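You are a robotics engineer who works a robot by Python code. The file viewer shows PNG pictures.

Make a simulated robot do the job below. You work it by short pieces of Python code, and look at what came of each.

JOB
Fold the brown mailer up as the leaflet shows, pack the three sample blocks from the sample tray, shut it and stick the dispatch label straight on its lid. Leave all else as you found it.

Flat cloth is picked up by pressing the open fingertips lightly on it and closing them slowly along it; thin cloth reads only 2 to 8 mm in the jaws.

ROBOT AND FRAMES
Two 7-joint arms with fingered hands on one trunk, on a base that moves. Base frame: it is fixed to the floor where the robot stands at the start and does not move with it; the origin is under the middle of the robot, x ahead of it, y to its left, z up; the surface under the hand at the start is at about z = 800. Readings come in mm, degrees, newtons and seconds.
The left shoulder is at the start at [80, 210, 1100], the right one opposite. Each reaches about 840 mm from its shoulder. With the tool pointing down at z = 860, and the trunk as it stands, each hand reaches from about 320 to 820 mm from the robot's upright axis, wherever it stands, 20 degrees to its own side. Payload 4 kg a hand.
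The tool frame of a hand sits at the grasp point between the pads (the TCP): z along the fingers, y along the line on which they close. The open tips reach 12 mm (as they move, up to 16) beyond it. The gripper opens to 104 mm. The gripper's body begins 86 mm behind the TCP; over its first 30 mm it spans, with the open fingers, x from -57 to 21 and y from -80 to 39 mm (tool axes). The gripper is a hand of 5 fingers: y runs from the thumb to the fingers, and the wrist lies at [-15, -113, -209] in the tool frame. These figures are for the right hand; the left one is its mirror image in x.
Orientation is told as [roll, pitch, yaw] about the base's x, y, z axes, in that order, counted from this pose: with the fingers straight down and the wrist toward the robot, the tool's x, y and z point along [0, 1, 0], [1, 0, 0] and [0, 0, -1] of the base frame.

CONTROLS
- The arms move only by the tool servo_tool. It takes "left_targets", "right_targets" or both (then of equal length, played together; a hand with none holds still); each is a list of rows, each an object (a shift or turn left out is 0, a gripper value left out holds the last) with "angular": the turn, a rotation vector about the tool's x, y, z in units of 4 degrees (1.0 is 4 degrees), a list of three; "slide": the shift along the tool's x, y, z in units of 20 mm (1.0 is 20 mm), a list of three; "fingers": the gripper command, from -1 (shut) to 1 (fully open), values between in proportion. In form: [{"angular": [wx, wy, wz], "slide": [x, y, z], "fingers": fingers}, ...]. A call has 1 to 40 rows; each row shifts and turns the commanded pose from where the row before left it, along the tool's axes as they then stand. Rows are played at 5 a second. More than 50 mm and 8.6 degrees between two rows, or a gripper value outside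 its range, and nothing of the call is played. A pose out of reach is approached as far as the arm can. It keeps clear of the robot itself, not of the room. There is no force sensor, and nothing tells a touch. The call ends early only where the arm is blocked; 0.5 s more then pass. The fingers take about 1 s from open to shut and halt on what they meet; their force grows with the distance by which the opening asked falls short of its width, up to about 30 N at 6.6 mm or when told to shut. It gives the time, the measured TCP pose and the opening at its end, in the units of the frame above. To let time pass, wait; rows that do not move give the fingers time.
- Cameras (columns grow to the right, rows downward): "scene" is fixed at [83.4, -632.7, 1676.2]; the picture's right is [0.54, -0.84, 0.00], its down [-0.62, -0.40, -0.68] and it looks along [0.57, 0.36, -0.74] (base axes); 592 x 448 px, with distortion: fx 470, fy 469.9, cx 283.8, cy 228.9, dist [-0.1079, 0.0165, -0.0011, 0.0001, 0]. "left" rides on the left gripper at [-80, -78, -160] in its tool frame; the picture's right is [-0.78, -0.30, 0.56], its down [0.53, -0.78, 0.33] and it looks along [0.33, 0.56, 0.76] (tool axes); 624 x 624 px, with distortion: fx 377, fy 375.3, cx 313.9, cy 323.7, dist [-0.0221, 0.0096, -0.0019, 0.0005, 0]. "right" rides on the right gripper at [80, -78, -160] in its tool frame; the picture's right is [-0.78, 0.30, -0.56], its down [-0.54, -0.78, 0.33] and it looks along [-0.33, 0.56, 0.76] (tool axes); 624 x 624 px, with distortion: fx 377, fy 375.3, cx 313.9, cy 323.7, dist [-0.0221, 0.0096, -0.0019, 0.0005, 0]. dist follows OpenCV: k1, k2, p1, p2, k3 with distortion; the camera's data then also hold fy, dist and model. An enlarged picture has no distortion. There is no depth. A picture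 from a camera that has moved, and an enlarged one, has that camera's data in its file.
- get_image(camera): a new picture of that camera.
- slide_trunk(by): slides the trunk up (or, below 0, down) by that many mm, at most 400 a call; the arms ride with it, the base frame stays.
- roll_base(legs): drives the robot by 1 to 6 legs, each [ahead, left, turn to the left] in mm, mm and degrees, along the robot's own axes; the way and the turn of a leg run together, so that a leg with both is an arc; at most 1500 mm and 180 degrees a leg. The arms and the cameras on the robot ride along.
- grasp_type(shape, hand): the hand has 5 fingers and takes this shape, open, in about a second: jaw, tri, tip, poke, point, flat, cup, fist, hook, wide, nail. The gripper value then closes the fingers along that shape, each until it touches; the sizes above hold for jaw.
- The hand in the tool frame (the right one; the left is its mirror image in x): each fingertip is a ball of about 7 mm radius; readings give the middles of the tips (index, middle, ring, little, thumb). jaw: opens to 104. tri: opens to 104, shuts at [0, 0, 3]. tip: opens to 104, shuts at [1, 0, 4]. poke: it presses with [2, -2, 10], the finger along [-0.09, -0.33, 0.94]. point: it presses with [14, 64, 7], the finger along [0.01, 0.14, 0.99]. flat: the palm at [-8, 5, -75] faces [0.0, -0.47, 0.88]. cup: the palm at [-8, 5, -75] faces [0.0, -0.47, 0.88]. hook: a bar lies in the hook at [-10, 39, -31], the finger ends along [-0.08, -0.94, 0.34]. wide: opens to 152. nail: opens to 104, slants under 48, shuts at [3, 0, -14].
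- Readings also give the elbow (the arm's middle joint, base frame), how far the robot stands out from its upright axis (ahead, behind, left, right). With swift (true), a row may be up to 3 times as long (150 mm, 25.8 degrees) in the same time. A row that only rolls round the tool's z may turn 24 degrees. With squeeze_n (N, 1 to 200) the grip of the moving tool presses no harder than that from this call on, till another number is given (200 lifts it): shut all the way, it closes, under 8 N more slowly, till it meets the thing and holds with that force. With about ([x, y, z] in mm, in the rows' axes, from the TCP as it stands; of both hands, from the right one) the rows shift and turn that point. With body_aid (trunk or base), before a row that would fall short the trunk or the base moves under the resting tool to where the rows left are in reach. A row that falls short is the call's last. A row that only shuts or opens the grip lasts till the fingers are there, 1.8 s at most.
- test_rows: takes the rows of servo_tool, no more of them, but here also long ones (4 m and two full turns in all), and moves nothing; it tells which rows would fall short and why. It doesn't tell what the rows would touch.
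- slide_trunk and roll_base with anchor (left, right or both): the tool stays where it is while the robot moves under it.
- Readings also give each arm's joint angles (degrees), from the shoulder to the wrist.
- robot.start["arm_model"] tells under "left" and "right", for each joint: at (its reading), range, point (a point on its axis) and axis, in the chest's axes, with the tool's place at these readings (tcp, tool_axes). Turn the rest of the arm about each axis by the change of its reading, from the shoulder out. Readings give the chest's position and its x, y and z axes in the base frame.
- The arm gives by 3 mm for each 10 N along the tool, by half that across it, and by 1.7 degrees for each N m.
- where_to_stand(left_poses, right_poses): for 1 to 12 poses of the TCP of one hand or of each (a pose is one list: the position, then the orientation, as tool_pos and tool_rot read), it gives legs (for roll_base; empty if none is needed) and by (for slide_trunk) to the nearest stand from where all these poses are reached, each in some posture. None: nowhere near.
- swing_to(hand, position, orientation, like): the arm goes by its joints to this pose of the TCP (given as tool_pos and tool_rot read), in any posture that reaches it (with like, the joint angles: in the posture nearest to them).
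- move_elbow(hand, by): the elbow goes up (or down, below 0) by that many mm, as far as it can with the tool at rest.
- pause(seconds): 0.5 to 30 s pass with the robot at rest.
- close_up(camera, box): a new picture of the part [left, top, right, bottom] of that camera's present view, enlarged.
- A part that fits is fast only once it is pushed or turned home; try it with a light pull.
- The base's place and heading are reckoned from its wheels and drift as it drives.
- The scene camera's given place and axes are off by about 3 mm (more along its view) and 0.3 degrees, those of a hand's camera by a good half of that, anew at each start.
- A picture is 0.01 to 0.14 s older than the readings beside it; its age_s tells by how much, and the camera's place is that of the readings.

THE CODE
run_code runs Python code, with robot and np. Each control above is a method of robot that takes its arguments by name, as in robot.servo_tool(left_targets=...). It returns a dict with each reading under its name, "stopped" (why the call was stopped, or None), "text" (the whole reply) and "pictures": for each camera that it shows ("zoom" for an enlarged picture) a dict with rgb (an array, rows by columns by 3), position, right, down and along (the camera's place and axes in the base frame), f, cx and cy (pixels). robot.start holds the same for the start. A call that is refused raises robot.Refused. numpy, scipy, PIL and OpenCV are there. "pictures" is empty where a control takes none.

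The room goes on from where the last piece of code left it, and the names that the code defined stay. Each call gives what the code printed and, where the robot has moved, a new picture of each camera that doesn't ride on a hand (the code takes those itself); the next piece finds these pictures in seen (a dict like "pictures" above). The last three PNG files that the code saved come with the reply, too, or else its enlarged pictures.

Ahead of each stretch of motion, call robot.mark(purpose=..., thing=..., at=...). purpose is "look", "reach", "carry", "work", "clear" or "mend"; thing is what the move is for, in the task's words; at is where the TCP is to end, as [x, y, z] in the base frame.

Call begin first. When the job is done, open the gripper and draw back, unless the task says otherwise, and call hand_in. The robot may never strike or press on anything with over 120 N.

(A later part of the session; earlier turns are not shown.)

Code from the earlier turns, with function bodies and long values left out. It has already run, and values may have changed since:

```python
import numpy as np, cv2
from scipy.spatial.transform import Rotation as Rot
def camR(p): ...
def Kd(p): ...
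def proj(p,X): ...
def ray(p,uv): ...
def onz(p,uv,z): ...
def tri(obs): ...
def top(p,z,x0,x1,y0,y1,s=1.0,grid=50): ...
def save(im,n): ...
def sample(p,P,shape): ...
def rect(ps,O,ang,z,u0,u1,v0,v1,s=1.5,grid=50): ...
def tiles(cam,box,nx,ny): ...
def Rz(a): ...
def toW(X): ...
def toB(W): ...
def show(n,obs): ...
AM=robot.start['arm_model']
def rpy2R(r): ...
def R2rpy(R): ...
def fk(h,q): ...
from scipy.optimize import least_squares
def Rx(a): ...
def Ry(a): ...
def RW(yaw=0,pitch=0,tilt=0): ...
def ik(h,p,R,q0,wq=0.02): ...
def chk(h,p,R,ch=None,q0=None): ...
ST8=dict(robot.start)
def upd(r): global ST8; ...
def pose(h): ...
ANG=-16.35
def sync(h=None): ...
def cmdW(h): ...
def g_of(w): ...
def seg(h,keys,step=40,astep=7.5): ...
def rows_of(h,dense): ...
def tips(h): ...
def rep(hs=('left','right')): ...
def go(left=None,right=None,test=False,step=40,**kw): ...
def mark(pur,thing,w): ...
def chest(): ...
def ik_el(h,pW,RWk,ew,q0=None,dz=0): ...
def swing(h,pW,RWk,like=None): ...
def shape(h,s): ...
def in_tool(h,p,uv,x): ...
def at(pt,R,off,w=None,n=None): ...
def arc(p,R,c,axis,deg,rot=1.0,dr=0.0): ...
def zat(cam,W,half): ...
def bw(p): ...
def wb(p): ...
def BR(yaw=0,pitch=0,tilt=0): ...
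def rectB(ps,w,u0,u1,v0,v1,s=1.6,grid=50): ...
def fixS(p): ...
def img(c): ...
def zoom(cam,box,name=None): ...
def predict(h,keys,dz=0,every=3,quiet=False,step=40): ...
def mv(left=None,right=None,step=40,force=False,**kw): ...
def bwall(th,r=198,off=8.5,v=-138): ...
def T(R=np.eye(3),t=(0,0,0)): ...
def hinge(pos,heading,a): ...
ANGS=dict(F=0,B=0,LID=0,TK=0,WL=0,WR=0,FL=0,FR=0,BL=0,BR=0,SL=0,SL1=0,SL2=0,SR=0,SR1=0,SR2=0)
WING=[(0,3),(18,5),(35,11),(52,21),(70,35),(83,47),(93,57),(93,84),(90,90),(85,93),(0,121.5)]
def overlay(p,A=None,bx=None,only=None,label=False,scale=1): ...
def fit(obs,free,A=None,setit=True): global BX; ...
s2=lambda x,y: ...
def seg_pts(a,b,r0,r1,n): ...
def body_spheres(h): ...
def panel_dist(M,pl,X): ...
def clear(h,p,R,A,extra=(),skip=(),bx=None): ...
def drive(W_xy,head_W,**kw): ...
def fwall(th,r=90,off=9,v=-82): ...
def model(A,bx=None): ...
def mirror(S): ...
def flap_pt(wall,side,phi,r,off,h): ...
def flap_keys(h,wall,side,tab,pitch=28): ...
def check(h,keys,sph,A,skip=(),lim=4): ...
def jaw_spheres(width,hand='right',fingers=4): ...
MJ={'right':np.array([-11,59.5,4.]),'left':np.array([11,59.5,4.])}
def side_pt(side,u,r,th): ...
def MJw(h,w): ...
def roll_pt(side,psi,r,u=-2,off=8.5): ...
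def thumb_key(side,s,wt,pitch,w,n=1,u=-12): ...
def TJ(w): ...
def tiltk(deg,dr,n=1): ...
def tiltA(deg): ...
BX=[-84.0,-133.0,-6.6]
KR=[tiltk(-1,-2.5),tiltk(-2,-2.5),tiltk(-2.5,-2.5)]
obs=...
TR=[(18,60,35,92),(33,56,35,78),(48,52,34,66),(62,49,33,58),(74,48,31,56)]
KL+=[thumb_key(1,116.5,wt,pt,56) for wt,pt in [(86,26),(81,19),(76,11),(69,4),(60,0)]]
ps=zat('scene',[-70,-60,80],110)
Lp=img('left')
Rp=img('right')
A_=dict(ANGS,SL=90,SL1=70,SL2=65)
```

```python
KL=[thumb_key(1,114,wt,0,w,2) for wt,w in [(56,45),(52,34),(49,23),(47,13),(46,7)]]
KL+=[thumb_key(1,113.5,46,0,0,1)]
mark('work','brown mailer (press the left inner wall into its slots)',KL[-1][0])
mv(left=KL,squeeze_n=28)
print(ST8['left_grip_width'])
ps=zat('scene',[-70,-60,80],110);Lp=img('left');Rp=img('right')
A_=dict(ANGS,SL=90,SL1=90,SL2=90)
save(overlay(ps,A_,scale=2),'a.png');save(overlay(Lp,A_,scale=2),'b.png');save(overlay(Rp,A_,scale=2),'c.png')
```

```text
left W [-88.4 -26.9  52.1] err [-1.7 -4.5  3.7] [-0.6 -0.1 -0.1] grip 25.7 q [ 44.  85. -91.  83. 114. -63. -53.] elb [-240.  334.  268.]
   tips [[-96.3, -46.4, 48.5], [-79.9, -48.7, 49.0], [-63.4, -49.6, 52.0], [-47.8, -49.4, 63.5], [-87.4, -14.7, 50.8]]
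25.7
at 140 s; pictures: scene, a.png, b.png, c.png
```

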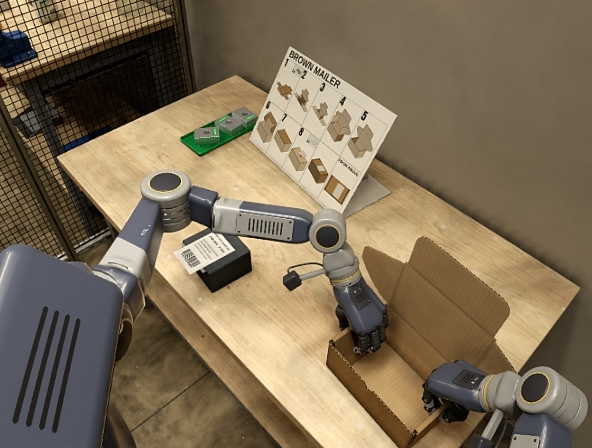

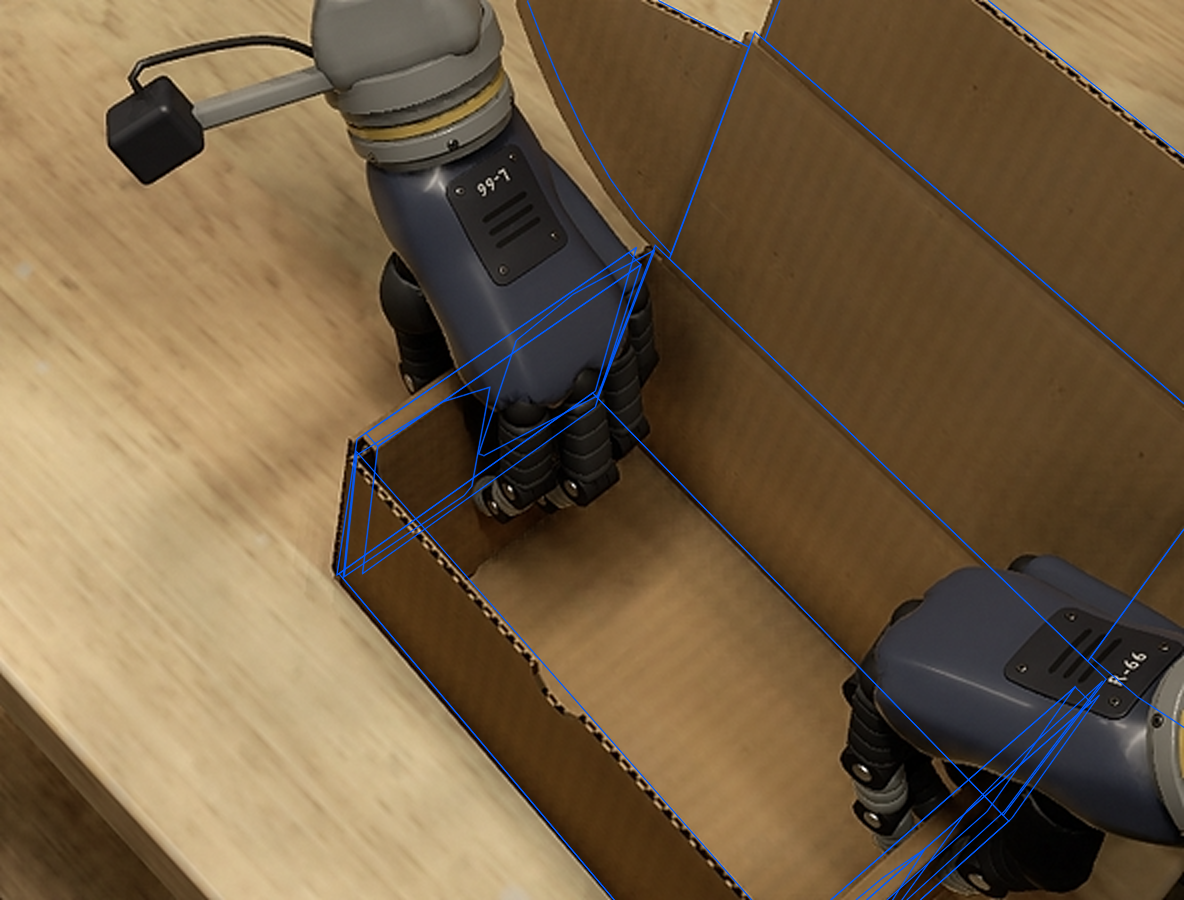

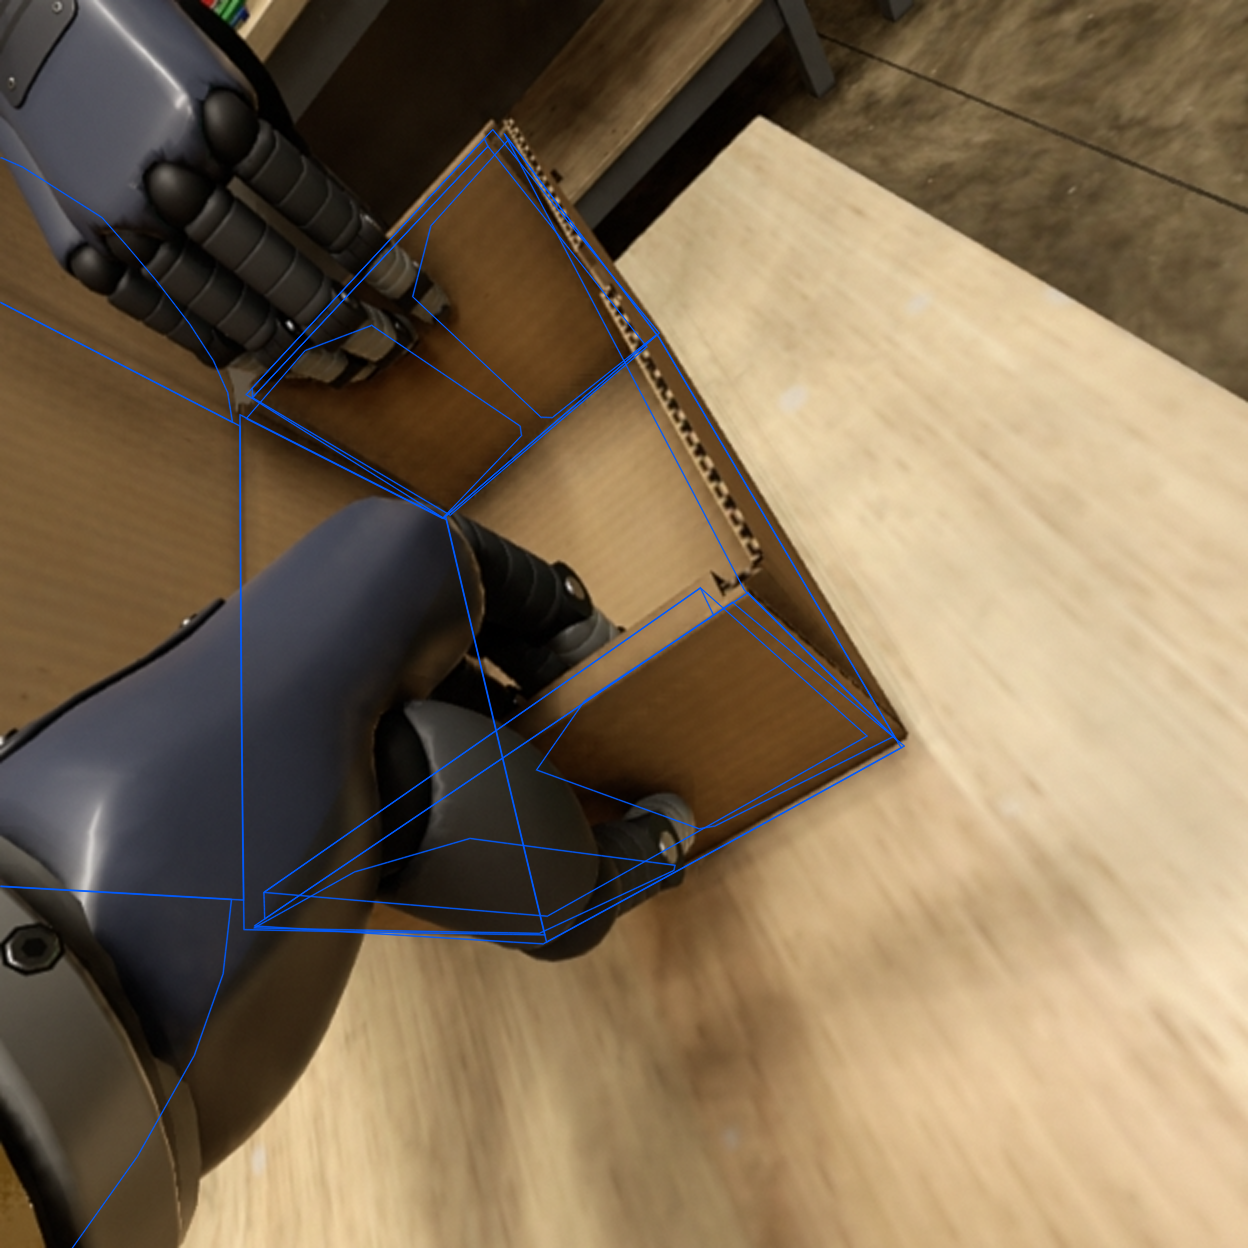

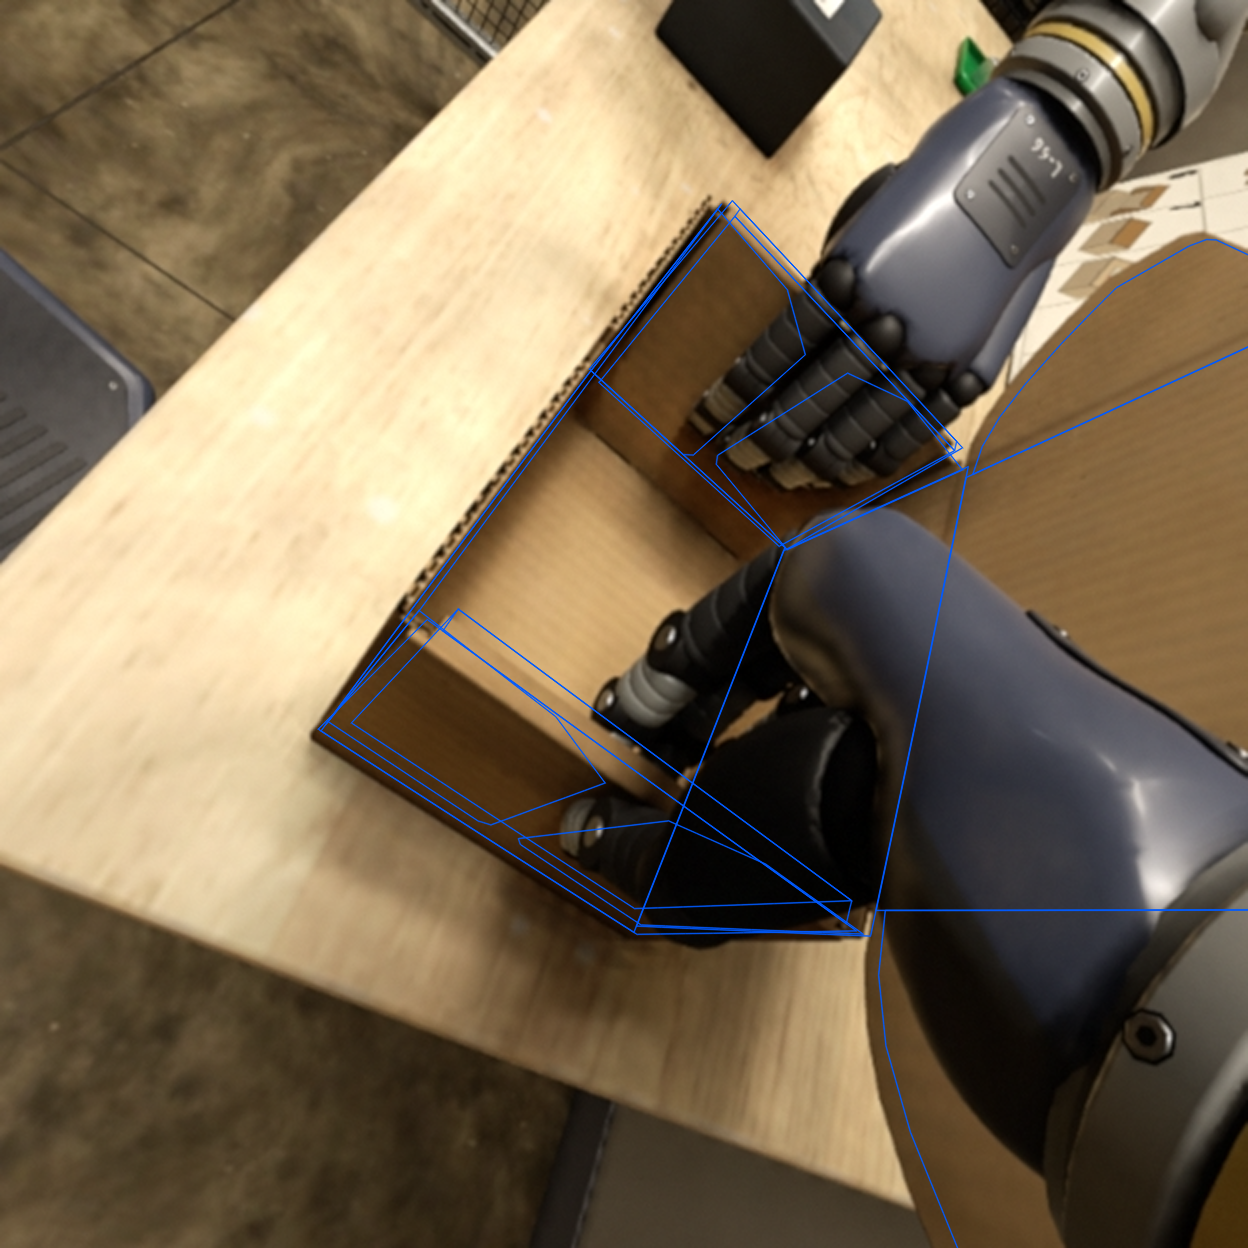

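```python
upd(robot.pause(seconds=2.2));rep()
zr=zoom('right',[250,80,500,330]);save(zr['rgb'],'c.png')
ps=zat('scene',[-75,-30,50],50);save(ps['rgb'],'a.png')
```

```text
left W [-88.6 -23.5  50. ] err [-1.9 -1.1  1.6] [ 0.1  0.2 -0.3] grip 13.6 q [ 44.  85. -91.  83. 114. -63. -53.] elb [-236.  332.  269.]
   tips [[-94.9, -34.3, 47.1], [-79.3, -37.6, 48.6], [-63.4, -39.1, 51.4], [-47.8, -40.7, 63.1], [-87.8, -15.8, 50.6]]
right W [-100.1 -234.2   89.2] err [-0.7 -0.1  5.8] [ 0.3 -0.2 -0. ] grip 0.8 q [ 29.  80. -73.  65. 105. -87. -65.] elb [-354. -463.  240.]
   tips [[-106.2, -227.9, 84.6], [-89.0, -229.0, 84.5], [-73.3, -230.4, 87.8], [-58.8, -230.9, 101.4], [-100.2, -246.3, 87.4]]
at 142 s; pictures: scene, c.png, a.png
```

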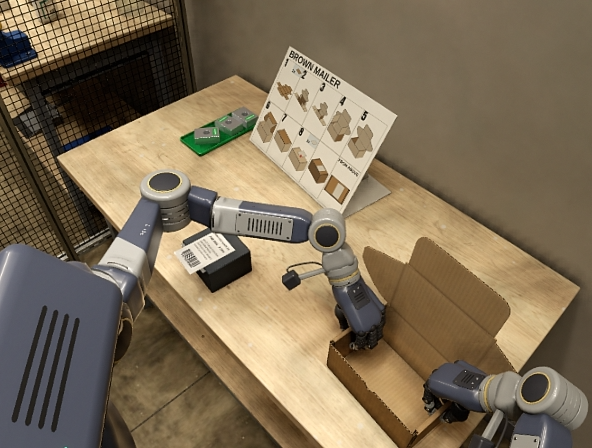

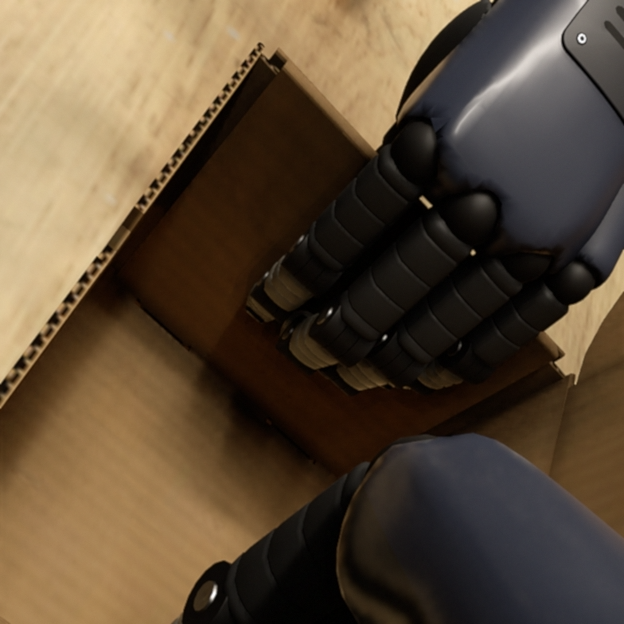

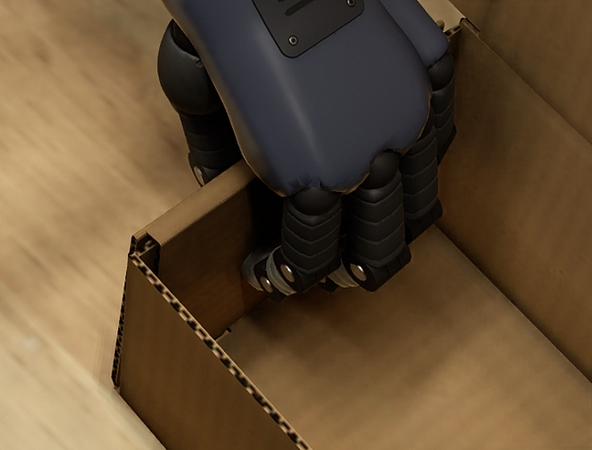

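```python
zt=zat('scene',[175,770,20],45);save(cv2.resize(zt['rgb'],None,fx=2,fy=2,interpolation=cv2.INTER_CUBIC),'a.png')
PS=tiles('scene',[50,70,350,310],3,3)
save(rect(PS,toB([0,0,0]),ANG,800,-300,450,200,1050,1.3),'b.png')
print(WING);print(ST8['robot x, y, heading'],{k:v for k,v in ST8.items() if 'stand' in k or 'trunk' in k or 'chest' in k}); print(ST8.keys())
```

```text
[(0, 3), (18, 5), (35, 11), (52, 21), (70, 35), (83, 47), (93, 57), (93, 84), (90, 90), (85, 93), (0, 121.5)]
[46.5, -365.1, -28.0] {'trunk travel left (down, up)': [-475.0, 365.0], 'stands out': [618.0, 270.0, 499.0, 444.0], 'chest position': [44.7, -366.7, 1097.9], 'chest axes': [[0.8816, -0.472, -0.0021], [0.472, 0.8816, -0.0002], [0.0019, -0.0008, 1.0]]}
dict_keys(['stopped', 'text', 'time', 'left_tool_pos', 'left_tool_rot', 'left_grip_width', 'left_shape', 'left_fingertips', 'left_joint angles', 'left_elbow', 'right_tool_pos', 'right_tool_rot', 'right_grip_width', 'right_shape', 'right_fingertips', 'right_joint angles', 'right_elbow', 'trunk travel left (down, up)', 'robot x, y, heading', 'stands out', 'chest position', 'chest axes', 'pictures', 'arm_model', "left joints allow a turn about the tool's z of", "right joints allow a turn about the tool's z of"])
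at 142 s; pictures: a.png, b.png
```

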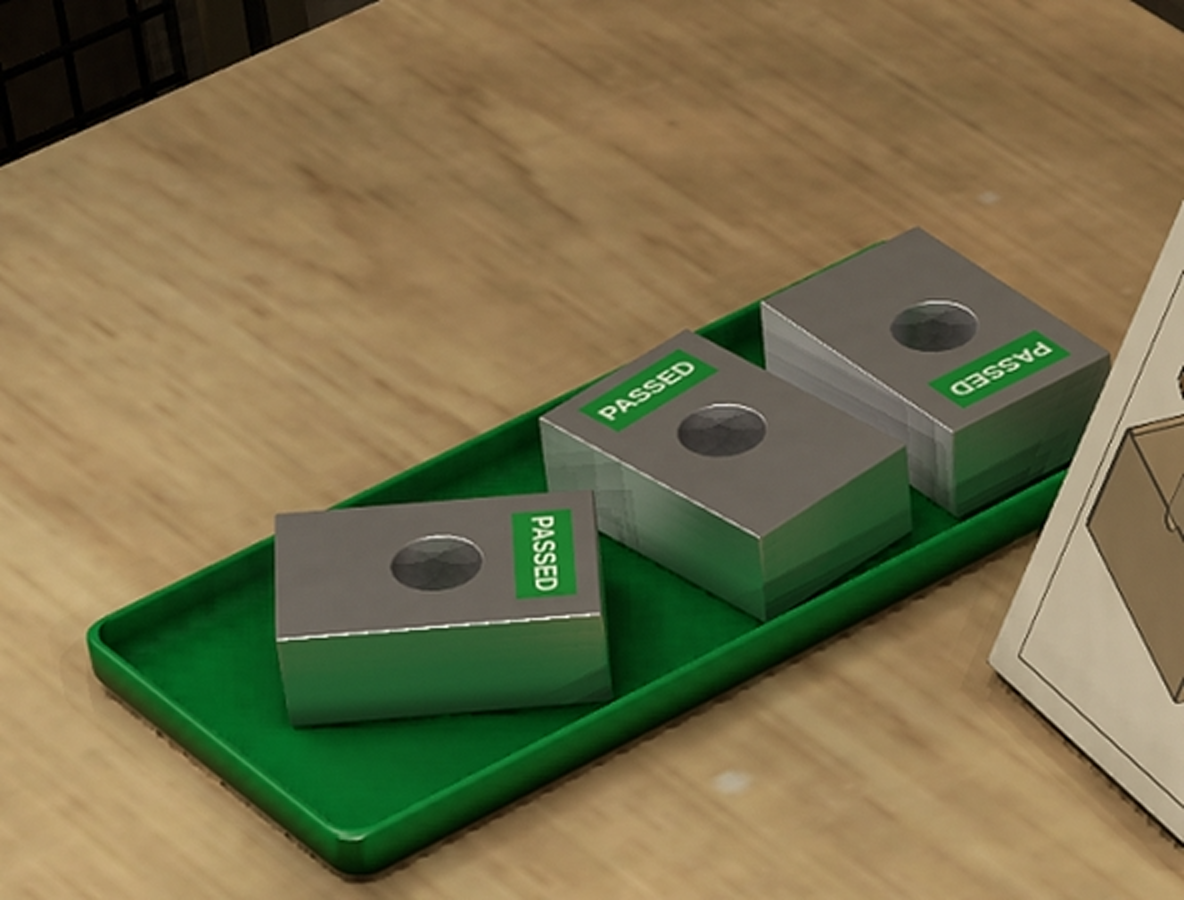

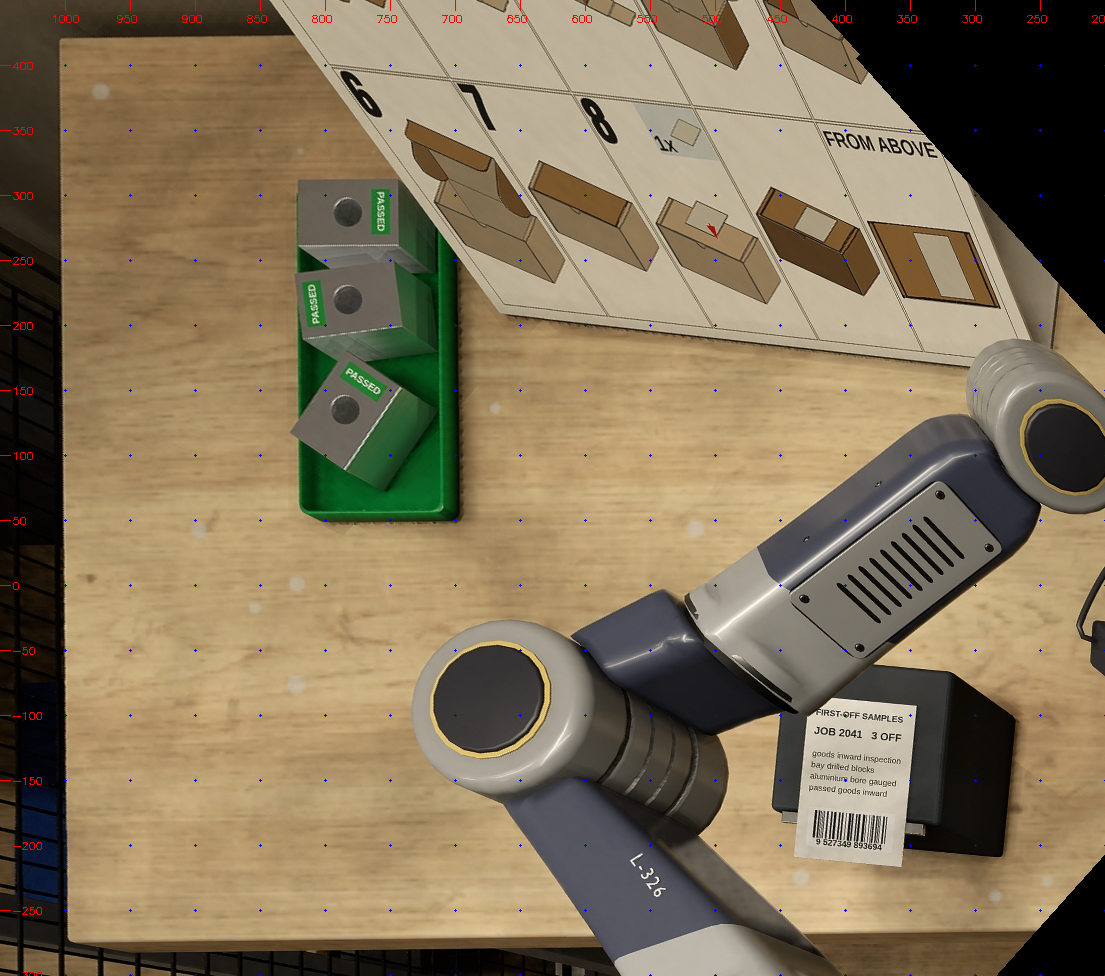

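```python
tops={'A':[(275,515),(594,490),(603,613),(278,638)],'B':[(541,419),(689,330),(906,446),(760,538)],'C':[(762,301),(917,227),(1110,355),(951,430)]}
for t,b in [((278,638),(291,727)),((603,613),(613,701)),((760,538),(766,620)),((906,446),(913,528)),((951,430),(957,516))]:
    Pb=onz(zt,s2(*b),802.5)[0];v=ray(zt,s2(*t))[0];o=np.array(zt['position']);s=((Pb-o)[:2]@v[:2])/(v[:2]@v[:2]);print(toW(Pb).round(1),toW(o+s*v).round(1))
BL={}
for k,c in tops.items():
    P=np.array([toW(x) for x in onz(zt,[s2(*q) for q in c],832)]);e=np.roll(P,-1,0)-P
    print(k,P.mean(0).round(1),np.linalg.norm(e,axis=1).round(1),np.degrees(np.arctan2(e[:,1],e[:,0])).round(1));BL[k]=P
z1=zoom('scene',[0,60,260,257]);z2=zoom('scene',[0,180,260,377])
save(cv2.resize(z1['rgb'],None,fx=2,fy=2,interpolation=cv2.INTER_CUBIC),'a.png');save(cv2.resize(z2['rgb'],None,fx=2,fy=2,interpolation=cv2.INTER_CUBIC),'b.png')
save(robot.start['pictures']['scene']['rgb'],'c.png')
```

```text
[ 70.7 752.1   2.5] [ 71.1 751.8  27.8]
[132.6 709.9   2.5] [132.7 709.8  27.6]
[178.5 711.    2.5] [178.9 710.7  25.9]
[227.6 716.5   2.5] [227.4 716.6  26.1]
[238.6 713.2   2.5] [238.6 713.2  27.2]
A [112.3 745.7  32. ] [74.5 48.5 74.2 48.1] [ -34.2 -124.   145.5   56.4]
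B [193.5 743.1  32. ] [49.2 73.6 48.7 73.5] [   7.2  -82.8 -172.8   97.6]
C [258.3 743.8  32. ] [48.3 74.4 48.2 73.1] [  0.  -89.8 178.4  90.4]
at 142 s; pictures: a.png, b.png, c.png
```

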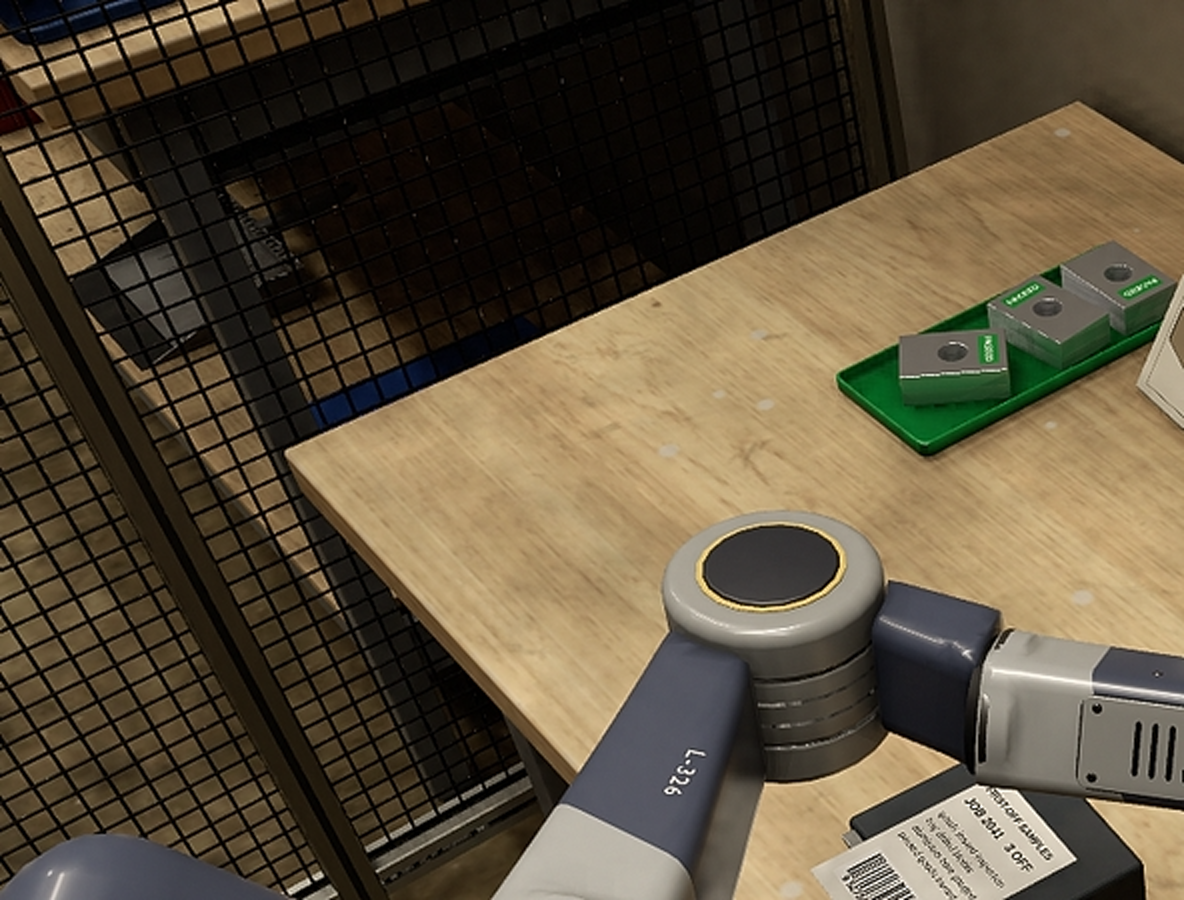

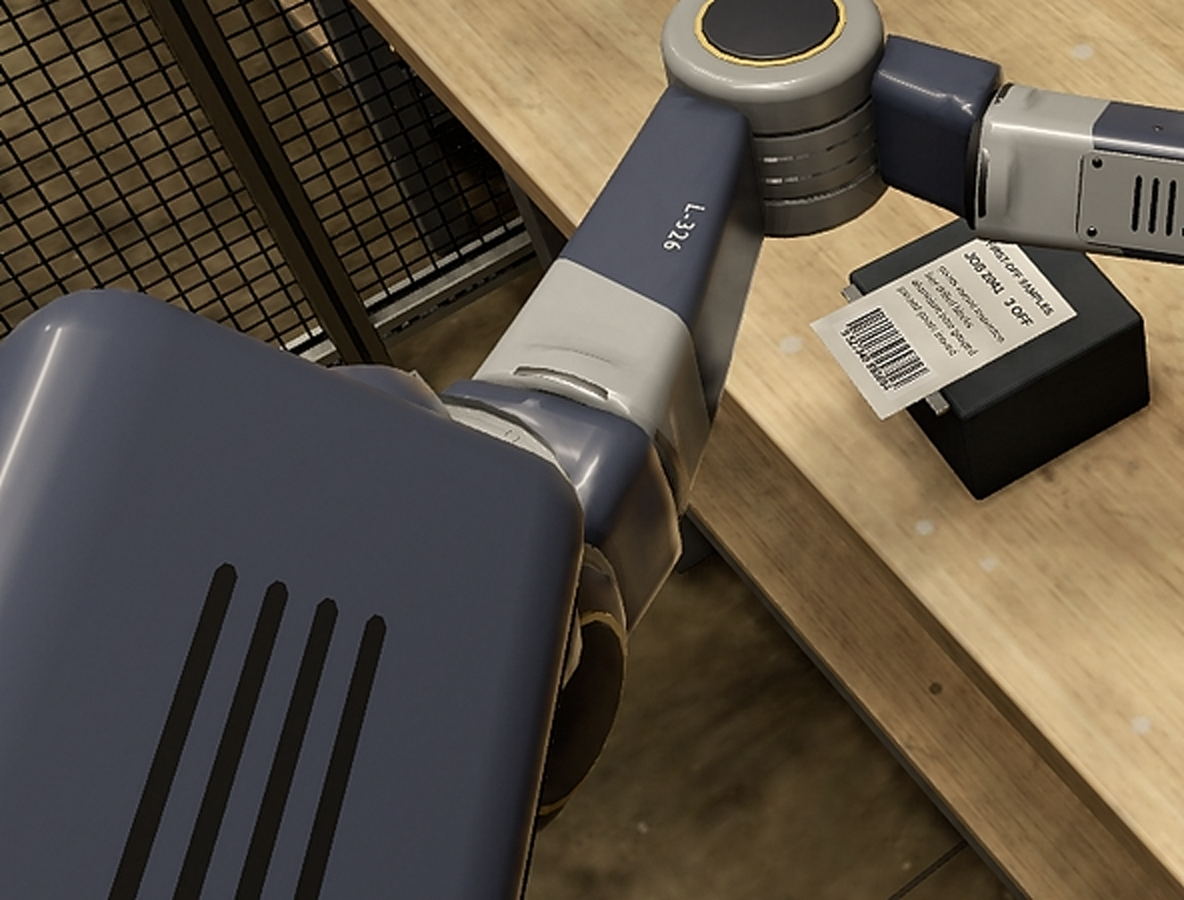

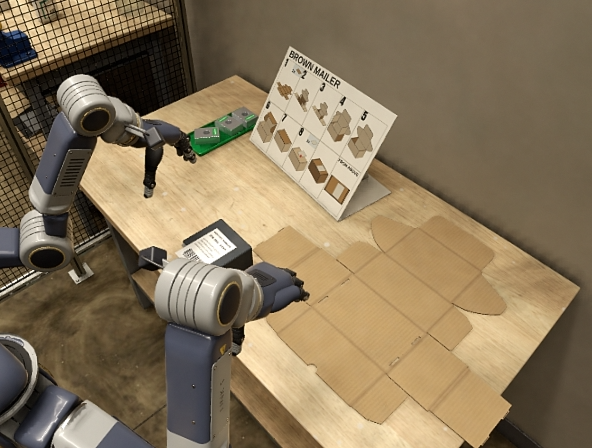

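```python
S0=fixS(dict(robot.start['pictures']['scene']))
print('fence foot',toW(onz(S0,(82,274),0)[0]).round(),toW(onz(S0,(5,292),60)[0]).round(),toW(onz(S0,(105,236),60)[0]).round())
for k,c in tops.items():
    P=np.array([toW(x) for x in onz(zt,[s2(*q) for q in c],827.3)]);BL[k]=P;print(k,P.mean(0).round(1),P[:,:2].round(1).tolist())
print('rim',[toW(x).round(1).tolist() for x in onz(zt,[s2(*q) for q in [(88,635),(350,842),(104,636),(352,826),(1060,473),(1060,484),(880,243),(760,628)]],812)],toW(onz(zt,s2(358,878),800)[0]).round(1))
def P6(p,R): return [float(x) for x in list(toB(p))+list(R2rpy(Rz(ANG)@R))]
def stand(Ls=None,Rs=None):
    kw={}
    if Ls: kw['left_poses']=[P6(*k) for k in Ls]
    if Rs: kw['right_poses']=[P6(*k) for k in Rs]
    r=robot.where_to_stand(**kw);x,y,th=ST8['robot x, y, heading'];p=np.array([x,y,0.])
    legs=r.get('legs')
    if legs is None: print(r['text'][:300]);return
    for a,l,t in legs:
        p=p+Rz(th+t/2)@np.array([a,l,0])*np.sinc(np.radians(t)/2/np.pi);th+=t
    print('stand W',toW(p)[:2].round(),round(th-ANG,1),'trunk',r.get('by'),legs)
G=[([262,749,18],RW(0,0)),([197,749,18],RW(7,0)),([115,751,18],RW(-34,0))]
stand(G)
for vb in (-130,0,60,120): stand(G+[([-70,vb-45,18],RW(-85,0))])
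stand([([380,749,18],RW(0,0))])
```

```text
fence foot [-335. 1266. -800.] [-645. 1348. -740.] [-157. 1345. -740.]
A [115.7 751.4  27.3] [[98.2, 792.7], [160.2, 750.5], [133.0, 710.1], [71.4, 752.4]]
B [197.3 748.8  27.3] [[168.0, 782.4], [217.1, 788.6], [226.4, 715.2], [177.9, 709.1]]
C [262.5 749.5  27.3] [[238.0, 786.6], [286.6, 786.6], [286.9, 711.8], [238.5, 713.1]]
rim [[49.1, 801.8, 12.0], [50.3, 696.9, 12.0], [51.7, 798.9, 12.0], [54.0, 701.4, 12.0], [260.2, 699.5, 12.0], [257.3, 696.0, 12.0], [289.2, 806.4, 12.0], [168.2, 698.6, 12.0]] [ 51.7 698.5   0. ]
stand W [-508.  410.] -26.6 trunk 0.0 [[0.0, 450.0, 0.0], [0.0, 0.0, -15.0]]
stand W [-508.  410.] -71.7 trunk -100.0 [[0.0, 450.0, 0.0], [0.0, 0.0, -60.0]]
stand W [-508.  410.] -41.6 trunk 0.0 [[0.0, 450.0, 0.0], [0.0, 0.0, -30.0]]
stand W [-508.  410.] -41.6 trunk 0.0 [[0.0, 450.0, 0.0], [0.0, 0.0, -30.0]]
stand W [-508.  410.] -26.6 trunk 0.0 [[0.0, 450.0, 0.0], [0.0, 0.0, -15.0]]
legs: None
by: None
at 142 s; pictures: scene
```

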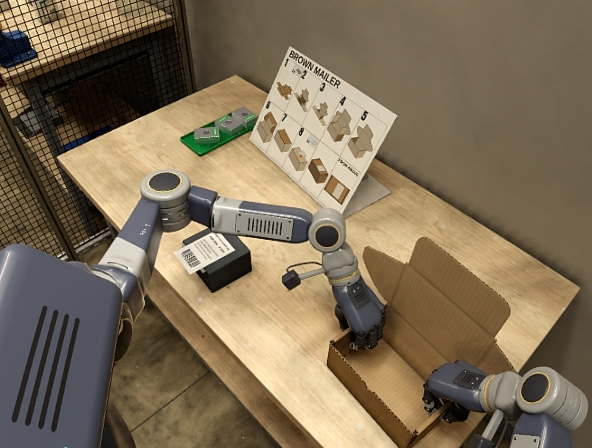

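```python
Rp=img('right');z1=zoom('right',[0,90,160,250]);z2=zoom('scene',[60,260,300,442])
save(z1['rgb'],'a.png');save(cv2.resize(z2['rgb'],None,fx=2,fy=2,interpolation=cv2.INTER_CUBIC),'b.png')
x,y,th=ST8['robot x, y, heading']
for z in (150,250,350):
    print(z,[(Rz(-th)@(onz(Rp,q,z)[0]-[x,y,0]))[:2].round().tolist() for q in [(0,123),(40,158),(75,195),(76,208),(40,245),(0,280)]])
print(robot.start['stands out'],robot.start['text'][:1500])
```

```text
150 [[-141.0, 292.0], [-38.0, 292.0], [69.0, 280.0], [94.0, 256.0], [120.0, 134.0], [134.0, 26.0]]
250 [[-74.0, 239.0], [17.0, 240.0], [113.0, 229.0], [135.0, 207.0], [158.0, 99.0], [170.0, 3.0]]
350 [[-7.0, 187.0], [73.0, 187.0], [157.0, 177.0], [176.0, 159.0], [196.0, 64.0], [207.0, -20.0]]
[609.0, 270.0, 299.0, 563.0] time: 0.0
left_tool_pos: [533.9, -95.1, 1095.6]
left_tool_rot: [0.0, 0.1, 0.0]
left_grip_width: 103.5
left_shape: jaw
left_fingertips: [[-6.2, 58.1, 3.4], [10.4, 59.3, 4.1], [27.4, 60.8, -0.3], [42.6, 57.1, -19.1], [-0.5, -58.6, 2.3]]
left_joint angles: [-38.3, 83.3, -3.9, 63.5, -20.9, -115.4, 25.4]
left_elbow: [312.4, 29.2, 1046.5]
right_tool_pos: [375.0, -406.9, 1079.7]
right_tool_rot: [0.1, 0.0, 0.0]
right_grip_width: 103.9
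right_shape: jaw
right_fingertips: [[6.2, 58.5, 3.6], [-10.4, 59.9, 3.7], [-28.0, 59.5, 0.3], [-43.7, 56.8, -18.5], [-0.4, -58.7, 2.0]]
right_joint angles: [77.9, 79.7, -29.5, 104.7, 79.5, -115.3, 12.5]
right_elbow: [133.8, -495.0, 1029.7]
trunk travel left (down, up): [-475.0, 365.0]
robot x, y, heading: [-1.0, -1.3, -0.2]
stands out: [609.0, 270.0, 299.0, 563.0]
chest position: [3.2, -1.4, 1100.9]
chest axes: [[1.0, 0.0, -0.0023], [0.0, 1.0, 0.0019], [0.0023, -0.0019, 1.0]]
at 142 s; pictures: a.png, b.png
```

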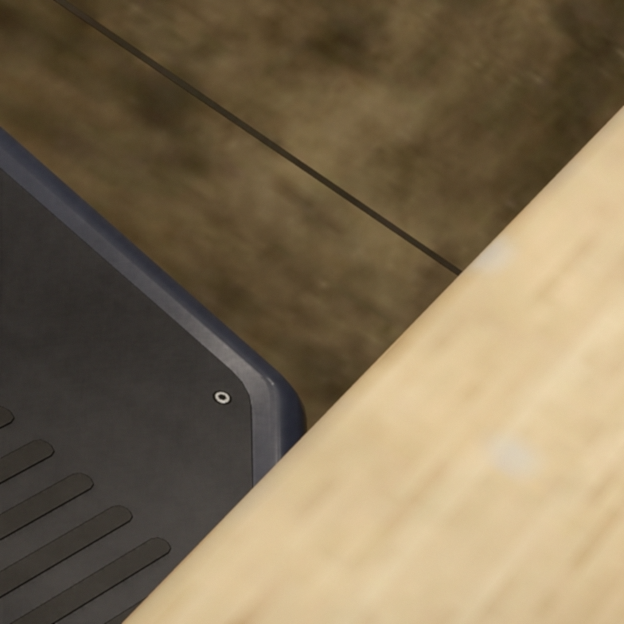

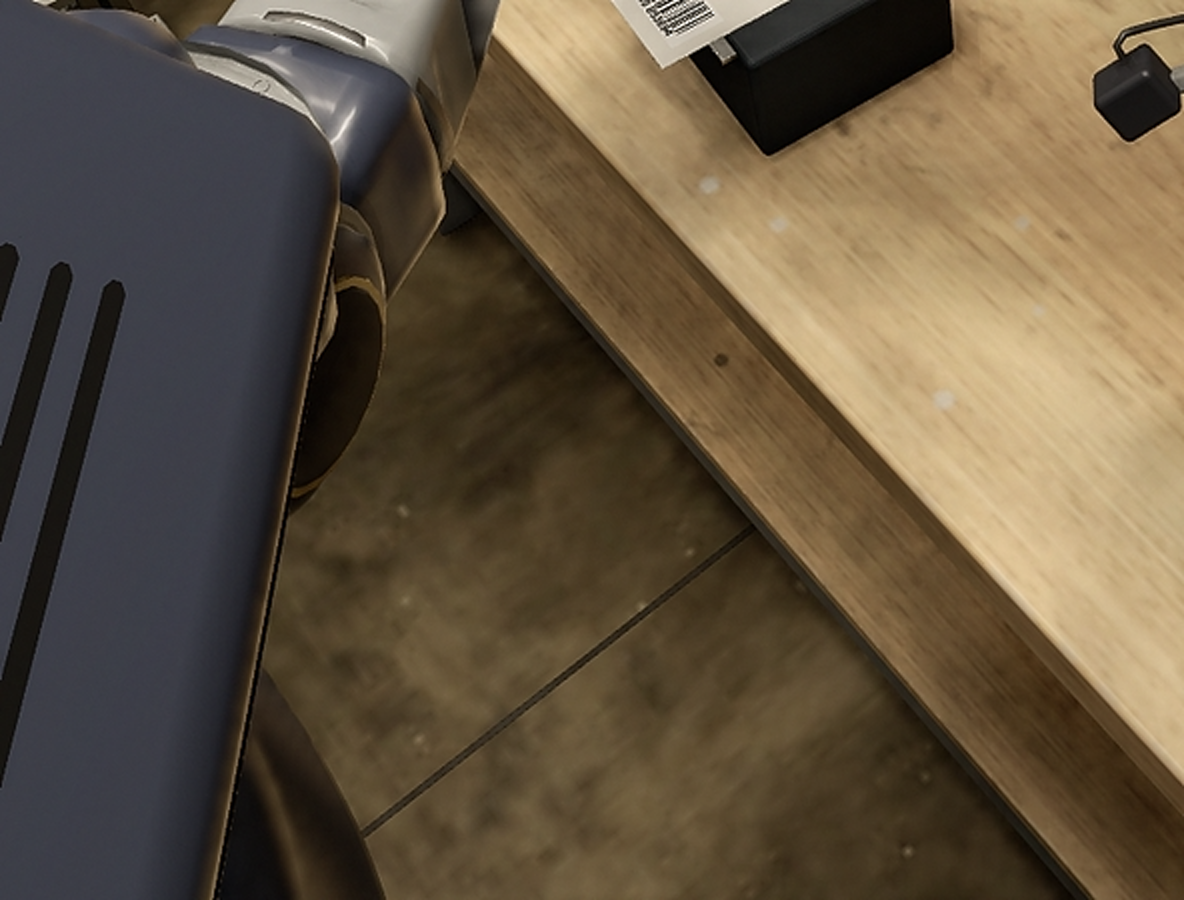

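```python
print('leg foot',toW(onz(z2,s2(443,233),0)[0]).round())
for z in (120,180,240,300): print(z,[toW(onz(z2,s2(*q),z)[0]).round().tolist() for q in [(455,160),(1095,895)]])
c0,A0c=chest();print(c0,np.degrees(np.arctan2(A0c[1,0],A0c[0,0])))
def ikH(h,st,pW,RWk,q0,ew=None):
    c=np.array([st[0],st[1],299+st[3]]);A=Rz(st[2]);p=A.T@(np.array(pW,float)-c);R=A.T@RWk
    lo,hi=np.array(AM[h]['range']).T;q0=np.clip(q0,lo+.5,hi-.5)
    def f(q):
        P,Rr,pts,ax=fk(h,q)
        return np.r_[P-p,Rot.from_matrix(Rr@R.T).as_rotvec()*300,(q-q0)*0.01,0 if ew is None else ((A@pts[3]+c)[2]-ew)*0.02]
    s=least_squares(f,q0,bounds=(lo,hi),max_nfev=200);pts=fk(h,s.x)[2]@A.T+c
    print('  ',np.round(pW),'err %.1f'%np.linalg.norm(s.fun[:6]),s.x.round(),'elb',pts[3].round(),'wr',pts[5].round(),'d %.0f'%np.linalg.norm(pts[5]-pts[1]))
    return s.x
print(AM['left']['range'])
q0=np.array(ST8['left_joint angles'])
for st,vb in [((-520,400,-60,0),-130),((-520,410,-40,0),20),((-520,420,-27,0),70)]:
    print(st,vb)
    q=q0
    for p,R in [([-70,vb-46,18],RW(-96)),([-70,vb+30,18],RW(-96)),([-70,vb-46,150],RW(-96)),([0,420,150],RW(-60)),([115,751,18],RW(-34)),([197,749,18],RW(7)),([262,749,18],RW(0)),([262,749,90],RW(0))]:
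        q=ikH('left',st,p,R,q,240)
```

```text
leg foot [-214.  916. -800.]
120 [[-189.0, 888.0, -680.0], [-177.0, 82.0, -680.0]]
180 [[-201.0, 843.0, -620.0], [-189.0, 68.0, -620.0]]
240 [[-212.0, 798.0, -560.0], [-201.0, 54.0, -560.0]]
300 [[-224.0, 753.0, -500.0], [-213.0, 40.0, -500.0]]
[-599.77462085  -33.03879463  297.9       ] -11.814160104846172
[[-107.0, 107.0], [-66.0, 124.0], [-147.0, 147.0], [2.0, 147.0], [-164.0, 164.0], [-115.0, 115.0], [-172.0, 172.0]]
(-520, 400, -60, 0) -130
   [ -70 -176   18] err 0.0 [ 12.  80. -81.  30.  91. -51. -23.] elb [-86. 232. 245.] wr [-43. -65. 227.] d 569
   [ -70 -100   18] err 0.0 [ 31.  79. -87.  59.  85. -50. -10.] elb [-32. 311. 240.] wr [-43.  11. 227.] d 503
   [ -70 -176  150] err 0.0 [  7.  85. -43.  31.  59. -73. -22.] elb [-107.  211.  257.] wr [-43. -65. 359.] d 568
   [  0 420 150] err 6.1 [ 107.   51.  -34.  118.   77. -115.  -16.] elb [-155.  608.   96.] wr [-40. 521. 359.] d 277
   [115 751  18] err 0.0 [  83.   75.   77.   56.  -35. -103. -106.] elb [-24. 531. 215.] wr [ 29. 827. 227.] d 512
   [197 749  18] err 0.0 [ 68.  79.  87.  61. -44. -71. -69.] elb [ -4. 462. 239.] wr [ 83. 750. 227.] d 496
   [262 749  18] err 0.0 [ 78.  79.  81.  37. -45. -66. -62.] elb [-11. 510. 241.] wr [149. 764. 227.] d 557
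   [262 749  90] err 0.0 [ 79.  81.  64.  39. -34. -77. -55.] elb [-12. 516. 244.] wr [149. 764. 299.] d 552
(-520, 410, -40, 0) 20
   [-70 -26  18] err 0.0 [  8.  79. -86.  51.  90. -51. -18.] elb [-63. 385. 242.] wr [-43.  85. 227.] d 525
   [-70  50  18] err 0.0 [ 24.  79. -90.  72.  86. -50. -11.] elb [-36. 462. 240.] wr [-43. 161. 227.] d 463
   [-70 -26 150] err 0.0 [  4.  82. -56.  51.  71. -75. -16.] elb [-75. 362. 247.] wr [-43.  85. 359.] d 523
   [  0 420 150] err 0.0 [ 94.  80. -68. 115.  90. -77.  -1.] elb [-167.  771.  238.] wr [-44. 526. 359.] d 287
   [115 751  18] err 0.1 [107.  57. -51.  69.  71. -83. -49.] elb [-243.  753.  124.] wr [ 29. 827. 227.] d 472
   [197 749  18] err 0.0 [104.  78. -88.  69.  69. -52.  15.] elb [-215.  795.  234.] wr [ 83. 750. 227.] d 471
   [262 749  18] err 0.0 [ 90.  79. -84.  46.  81. -50.  -5.] elb [-152.  762.  239.] wr [149. 764. 227.] d 536
   [262 749  90] err 0.0 [ 89.  81. -69.  48.  72. -63.  -5.] elb [-147.  759.  243.] wr [149. 764. 299.] d 531
(-520, 420, -27, 0) 70
   [-70  24  18] err 0.0 [ -6.  79. -84.  43.  94. -52. -26.] elb [-96. 431. 243.] wr [-43. 135. 227.] d 543
   [-70 100  18] err 0.0 [ 11.  79. -88.  65.  90. -51. -18.] elb [-67. 511. 240.] wr [-43. 211. 227.] d 483
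   [-70  24 150] err 0.0 [-10.  83. -52.  44.  70. -75. -23.] elb [-110.  407.  249.] wr [-43. 135. 359.] d 541
   [  0 420 150] err 0.0 [ 68.  80. -68. 108.  84. -77.   4.] elb [-146.  781.  238.] wr [-44. 526. 359.] d 320
   [115 751  18] err 0.0 [ 96.  78. -89.  71. 101. -57. -39.] elb [-270.  855.  236.] wr [ 29. 827. 227.] d 465
   [197 749  18] err 0.0 [ 83.  79. -89.  67.  65. -52.  24.] elb [-207.  829.  240.] wr [ 83. 750. 227.] d 477
   [262 749  18] err 0.0 [ 69.  79. -83.  43.  77. -50.   1.] elb [-151.  787.  240.] wr [149. 764. 227.] d 543
   [262 749  90] err 0.0 [ 69.  81. -67.  45.  67. -62.   0.] elb [-146.  783.  243.] wr [149. 764. 299.] d 538
at 142 s; pictures: none, as the robot has not moved
```

```python
BN=[-105,50,-12]
def bwN(p): return np.array([BN[0],BN[1],0])+Rz(BN[2])@np.array(p,float)
for st in [(-530,420,-30,0),(-530,400,-25,0)]:
    print(st);q=np.array([60,79,-83,60,77,-50,1.])
    for p,R in [([115,751,19],RW(56)),([115,751,100],RW(56)),([90,560,150],RW(20)),([0,380,150],RW(0)),(bwN([0,150,150]),RW(-12)),(bwN([6,-42,150]),RW(-12)),(bwN([6,-42,18]),RW(-12)),(bwN([6,36,18]),RW(-12)),([0,380,150],RW(0)),([197,749,19],RW(7)),([262,749,19],RW(0)),([262,749,90],RW(0))]:
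        q=ikH('left',st,p,R,q,240)
def xf(h,B1,dz,n=None):
    p,R=cmdW(h);d=B1[2]-BX[2]
    return (np.array([B1[0],B1[1],dz])+Rz(d)@(p-[BX[0],BX[1],0]),Rz(d)@R,None)+((n,) if n else ())
mid=lambda t:[BX[i]+(BN[i]-BX[i])*t for i in range(3)]
KK={h:[xf(h,mid(0.03),12,1),xf(h,mid(0.2),18,1),xf(h,mid(0.8),18,3),xf(h,mid(0.97),12,1),xf(h,BN,2,1)] for h in ('left','right')}
for h in KK: print(predict(h,KK[h],every=2))
```

```text
(-530, 420, -30, 0)
   [115 751  19] err 0.0 [ 88.  79. -92.  85.  42. -84.  87.] elb [-216.  824.  239.] wr [ 39. 665. 228.] d 414
   [115 751 100] err 0.0 [ 86.  80. -77.  87.  42. -96.  78.] elb [-209.  821.  241.] wr [ 39. 665. 309.] d 408
   [ 90 560 150] err 0.0 [  73.   80.  -69.  103.   48. -101.   66.] elb [-153.  778.  241.] wr [-22. 535. 359.] d 342
   [  0 380 150] err 0.0 [  47.   80.  -69.  112.   49. -110.   77.] elb [-81. 669. 240.] wr [-114.  395.  359.] d 303
   [-74. 197. 150.] err 0.0 [  11.   80.  -68.   94.   41. -112.   81.] elb [-72. 489. 241.] wr [-182.  235.  359.] d 378
   [-108.    8.  150.] err 0.0 [ -28.   82.  -51.   44.   18. -100.   71.] elb [-186.  323.  247.] wr [-216.   46.  359.] d 541
   [-108.    8.   18.] err 0.0 [-23.  78. -81.  43.  38. -85.  87.] elb [-166.  342.  234.] wr [-216.   46.  227.] d 543
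   [-92.  84.  18.] err 0.0 [ -6.  78. -89.  68.  42. -89.  93.] elb [-107.  408.  239.] wr [-200.  122.  227.] d 475
   [  0 380 150] err 0.0 [  47.   80.  -69.  112.   49. -110.   78.] elb [-81. 669. 241.] wr [-114.  395.  359.] d 303
   [197 749  19] err 0.0 [ 86.  78. -87.  66.  66. -52.  21.] elb [-210.  820.  237.] wr [ 83. 750. 228.] d 482
   [262 749  19] err 0.0 [ 72.  79. -82.  41.  78. -50.  -2.] elb [-152.  777.  240.] wr [149. 764. 228.] d 548
   [262 749  90] err 0.0 [ 71.  81. -66.  43.  67. -62.  -2.] elb [-147.  773.  243.] wr [149. 764. 299.] d 543
(-530, 400, -25, 0)
   [115 751  19] err 0.0 [ 81.  79. -91.  81.  42. -83.  85.] elb [-222.  814.  239.] wr [ 39. 665. 228.] d 428
   [115 751 100] err 0.0 [ 80.  80. -76.  83.  41. -95.  76.] elb [-215.  811.  241.] wr [ 39. 665. 309.] d 423
   [ 90 560 150] err 0.0 [ 67.  80. -69. 100.  48. -99.  64.] elb [-165.  772.  241.] wr [-22. 535. 359.] d 354
   [  0 380 150] err 0.0 [  44.   80.  -69.  110.   48. -108.   75.] elb [-97. 671. 240.] wr [-114.  395.  359.] d 311
   [-74. 197. 150.] err 0.0 [   8.   80.  -68.   94.   41. -111.   80.] elb [-83. 493. 241.] wr [-182.  235.  359.] d 380
   [-108.    8.  150.] err 0.0 [ -31.   82.  -52.   45.   19. -100.   70.] elb [-191.  324.  247.] wr [-216.   46.  359.] d 540
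   [-108.    8.   18.] err 0.0 [-26.  78. -81.  44.  38. -84.  86.] elb [-172.  343.  234.] wr [-216.   46.  227.] d 541
   [-92.  84.  18.] err 0.0 [ -9.  78. -89.  68.  42. -88.  92.] elb [-116.  411.  239.] wr [-200.  122.  227.] d 475
   [  0 380 150] err 0.0 [  44.   80.  -69.  110.   48. -108.   75.] elb [-97. 671. 241.] wr [-114.  395.  359.] d 311
   [197 749  19] err 0.0 [ 79.  78. -86.  61.  67. -52.  18.] elb [-212.  808.  237.] wr [ 83. 750. 228.] d 496
   [262 749  19] err 0.0 [ 63.  79. -80.  34.  79. -50.  -6.] elb [-152.  758.  240.] wr [149. 764. 228.] d 562
   [262 749  90] err 0.0 [ 63.  81. -62.  36.  66. -62.  -6.] elb [-147.  754.  245.] wr [149. 764. 299.] d 558
1 [-88.  13.  66.] err 0.0 [ 49.  86. -90.  83. 116. -68. -57.] elb [-253.  354.  275.] wr [-59. 124. 276.]
3 [-91.  85.  66.] err 0.0 [ 58.  85. -89.  83. 118. -75. -68.] elb [-288.  388.  270.] wr [-58. 194. 276.]
5 [-94. 151.  60.] err 0.0 [ 65.  84. -88.  79. 120. -82. -78.] elb [-317.  409.  265.] wr [-56. 259. 270.]
6 [-95. 156.  50.] err 0.0 [ 65.  83. -89.  79. 119. -82. -80.] elb [-319.  410.  260.] wr [-56. 264. 260.]
[]
1 [-106. -198.  101.] err 0.0 [ 27.  81. -73.  68. 105. -85. -59.] elb [-347. -451.  246.] wr [ -95. -303.  315.]
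3 [-118. -125.  101.] err 0.0 [ 21.  81. -74.  74. 102. -78. -46.] elb [-328. -428.  247.] wr [-111. -231.  315.]
5 [-129.  -58.   95.] err 0.0 [ 13.  81. -76.  76.  98. -72. -35.] elb [-307. -396.  249.] wr [-127. -164.  309.]
6 [-130.  -53.   85.] err 0.0 [ 13.  80. -77.  76.  97. -71. -35.] elb [-307. -394.  244.] wr [-128. -158.  299.]
[]
at 142 s; pictures: none, as the robot has not moved
```

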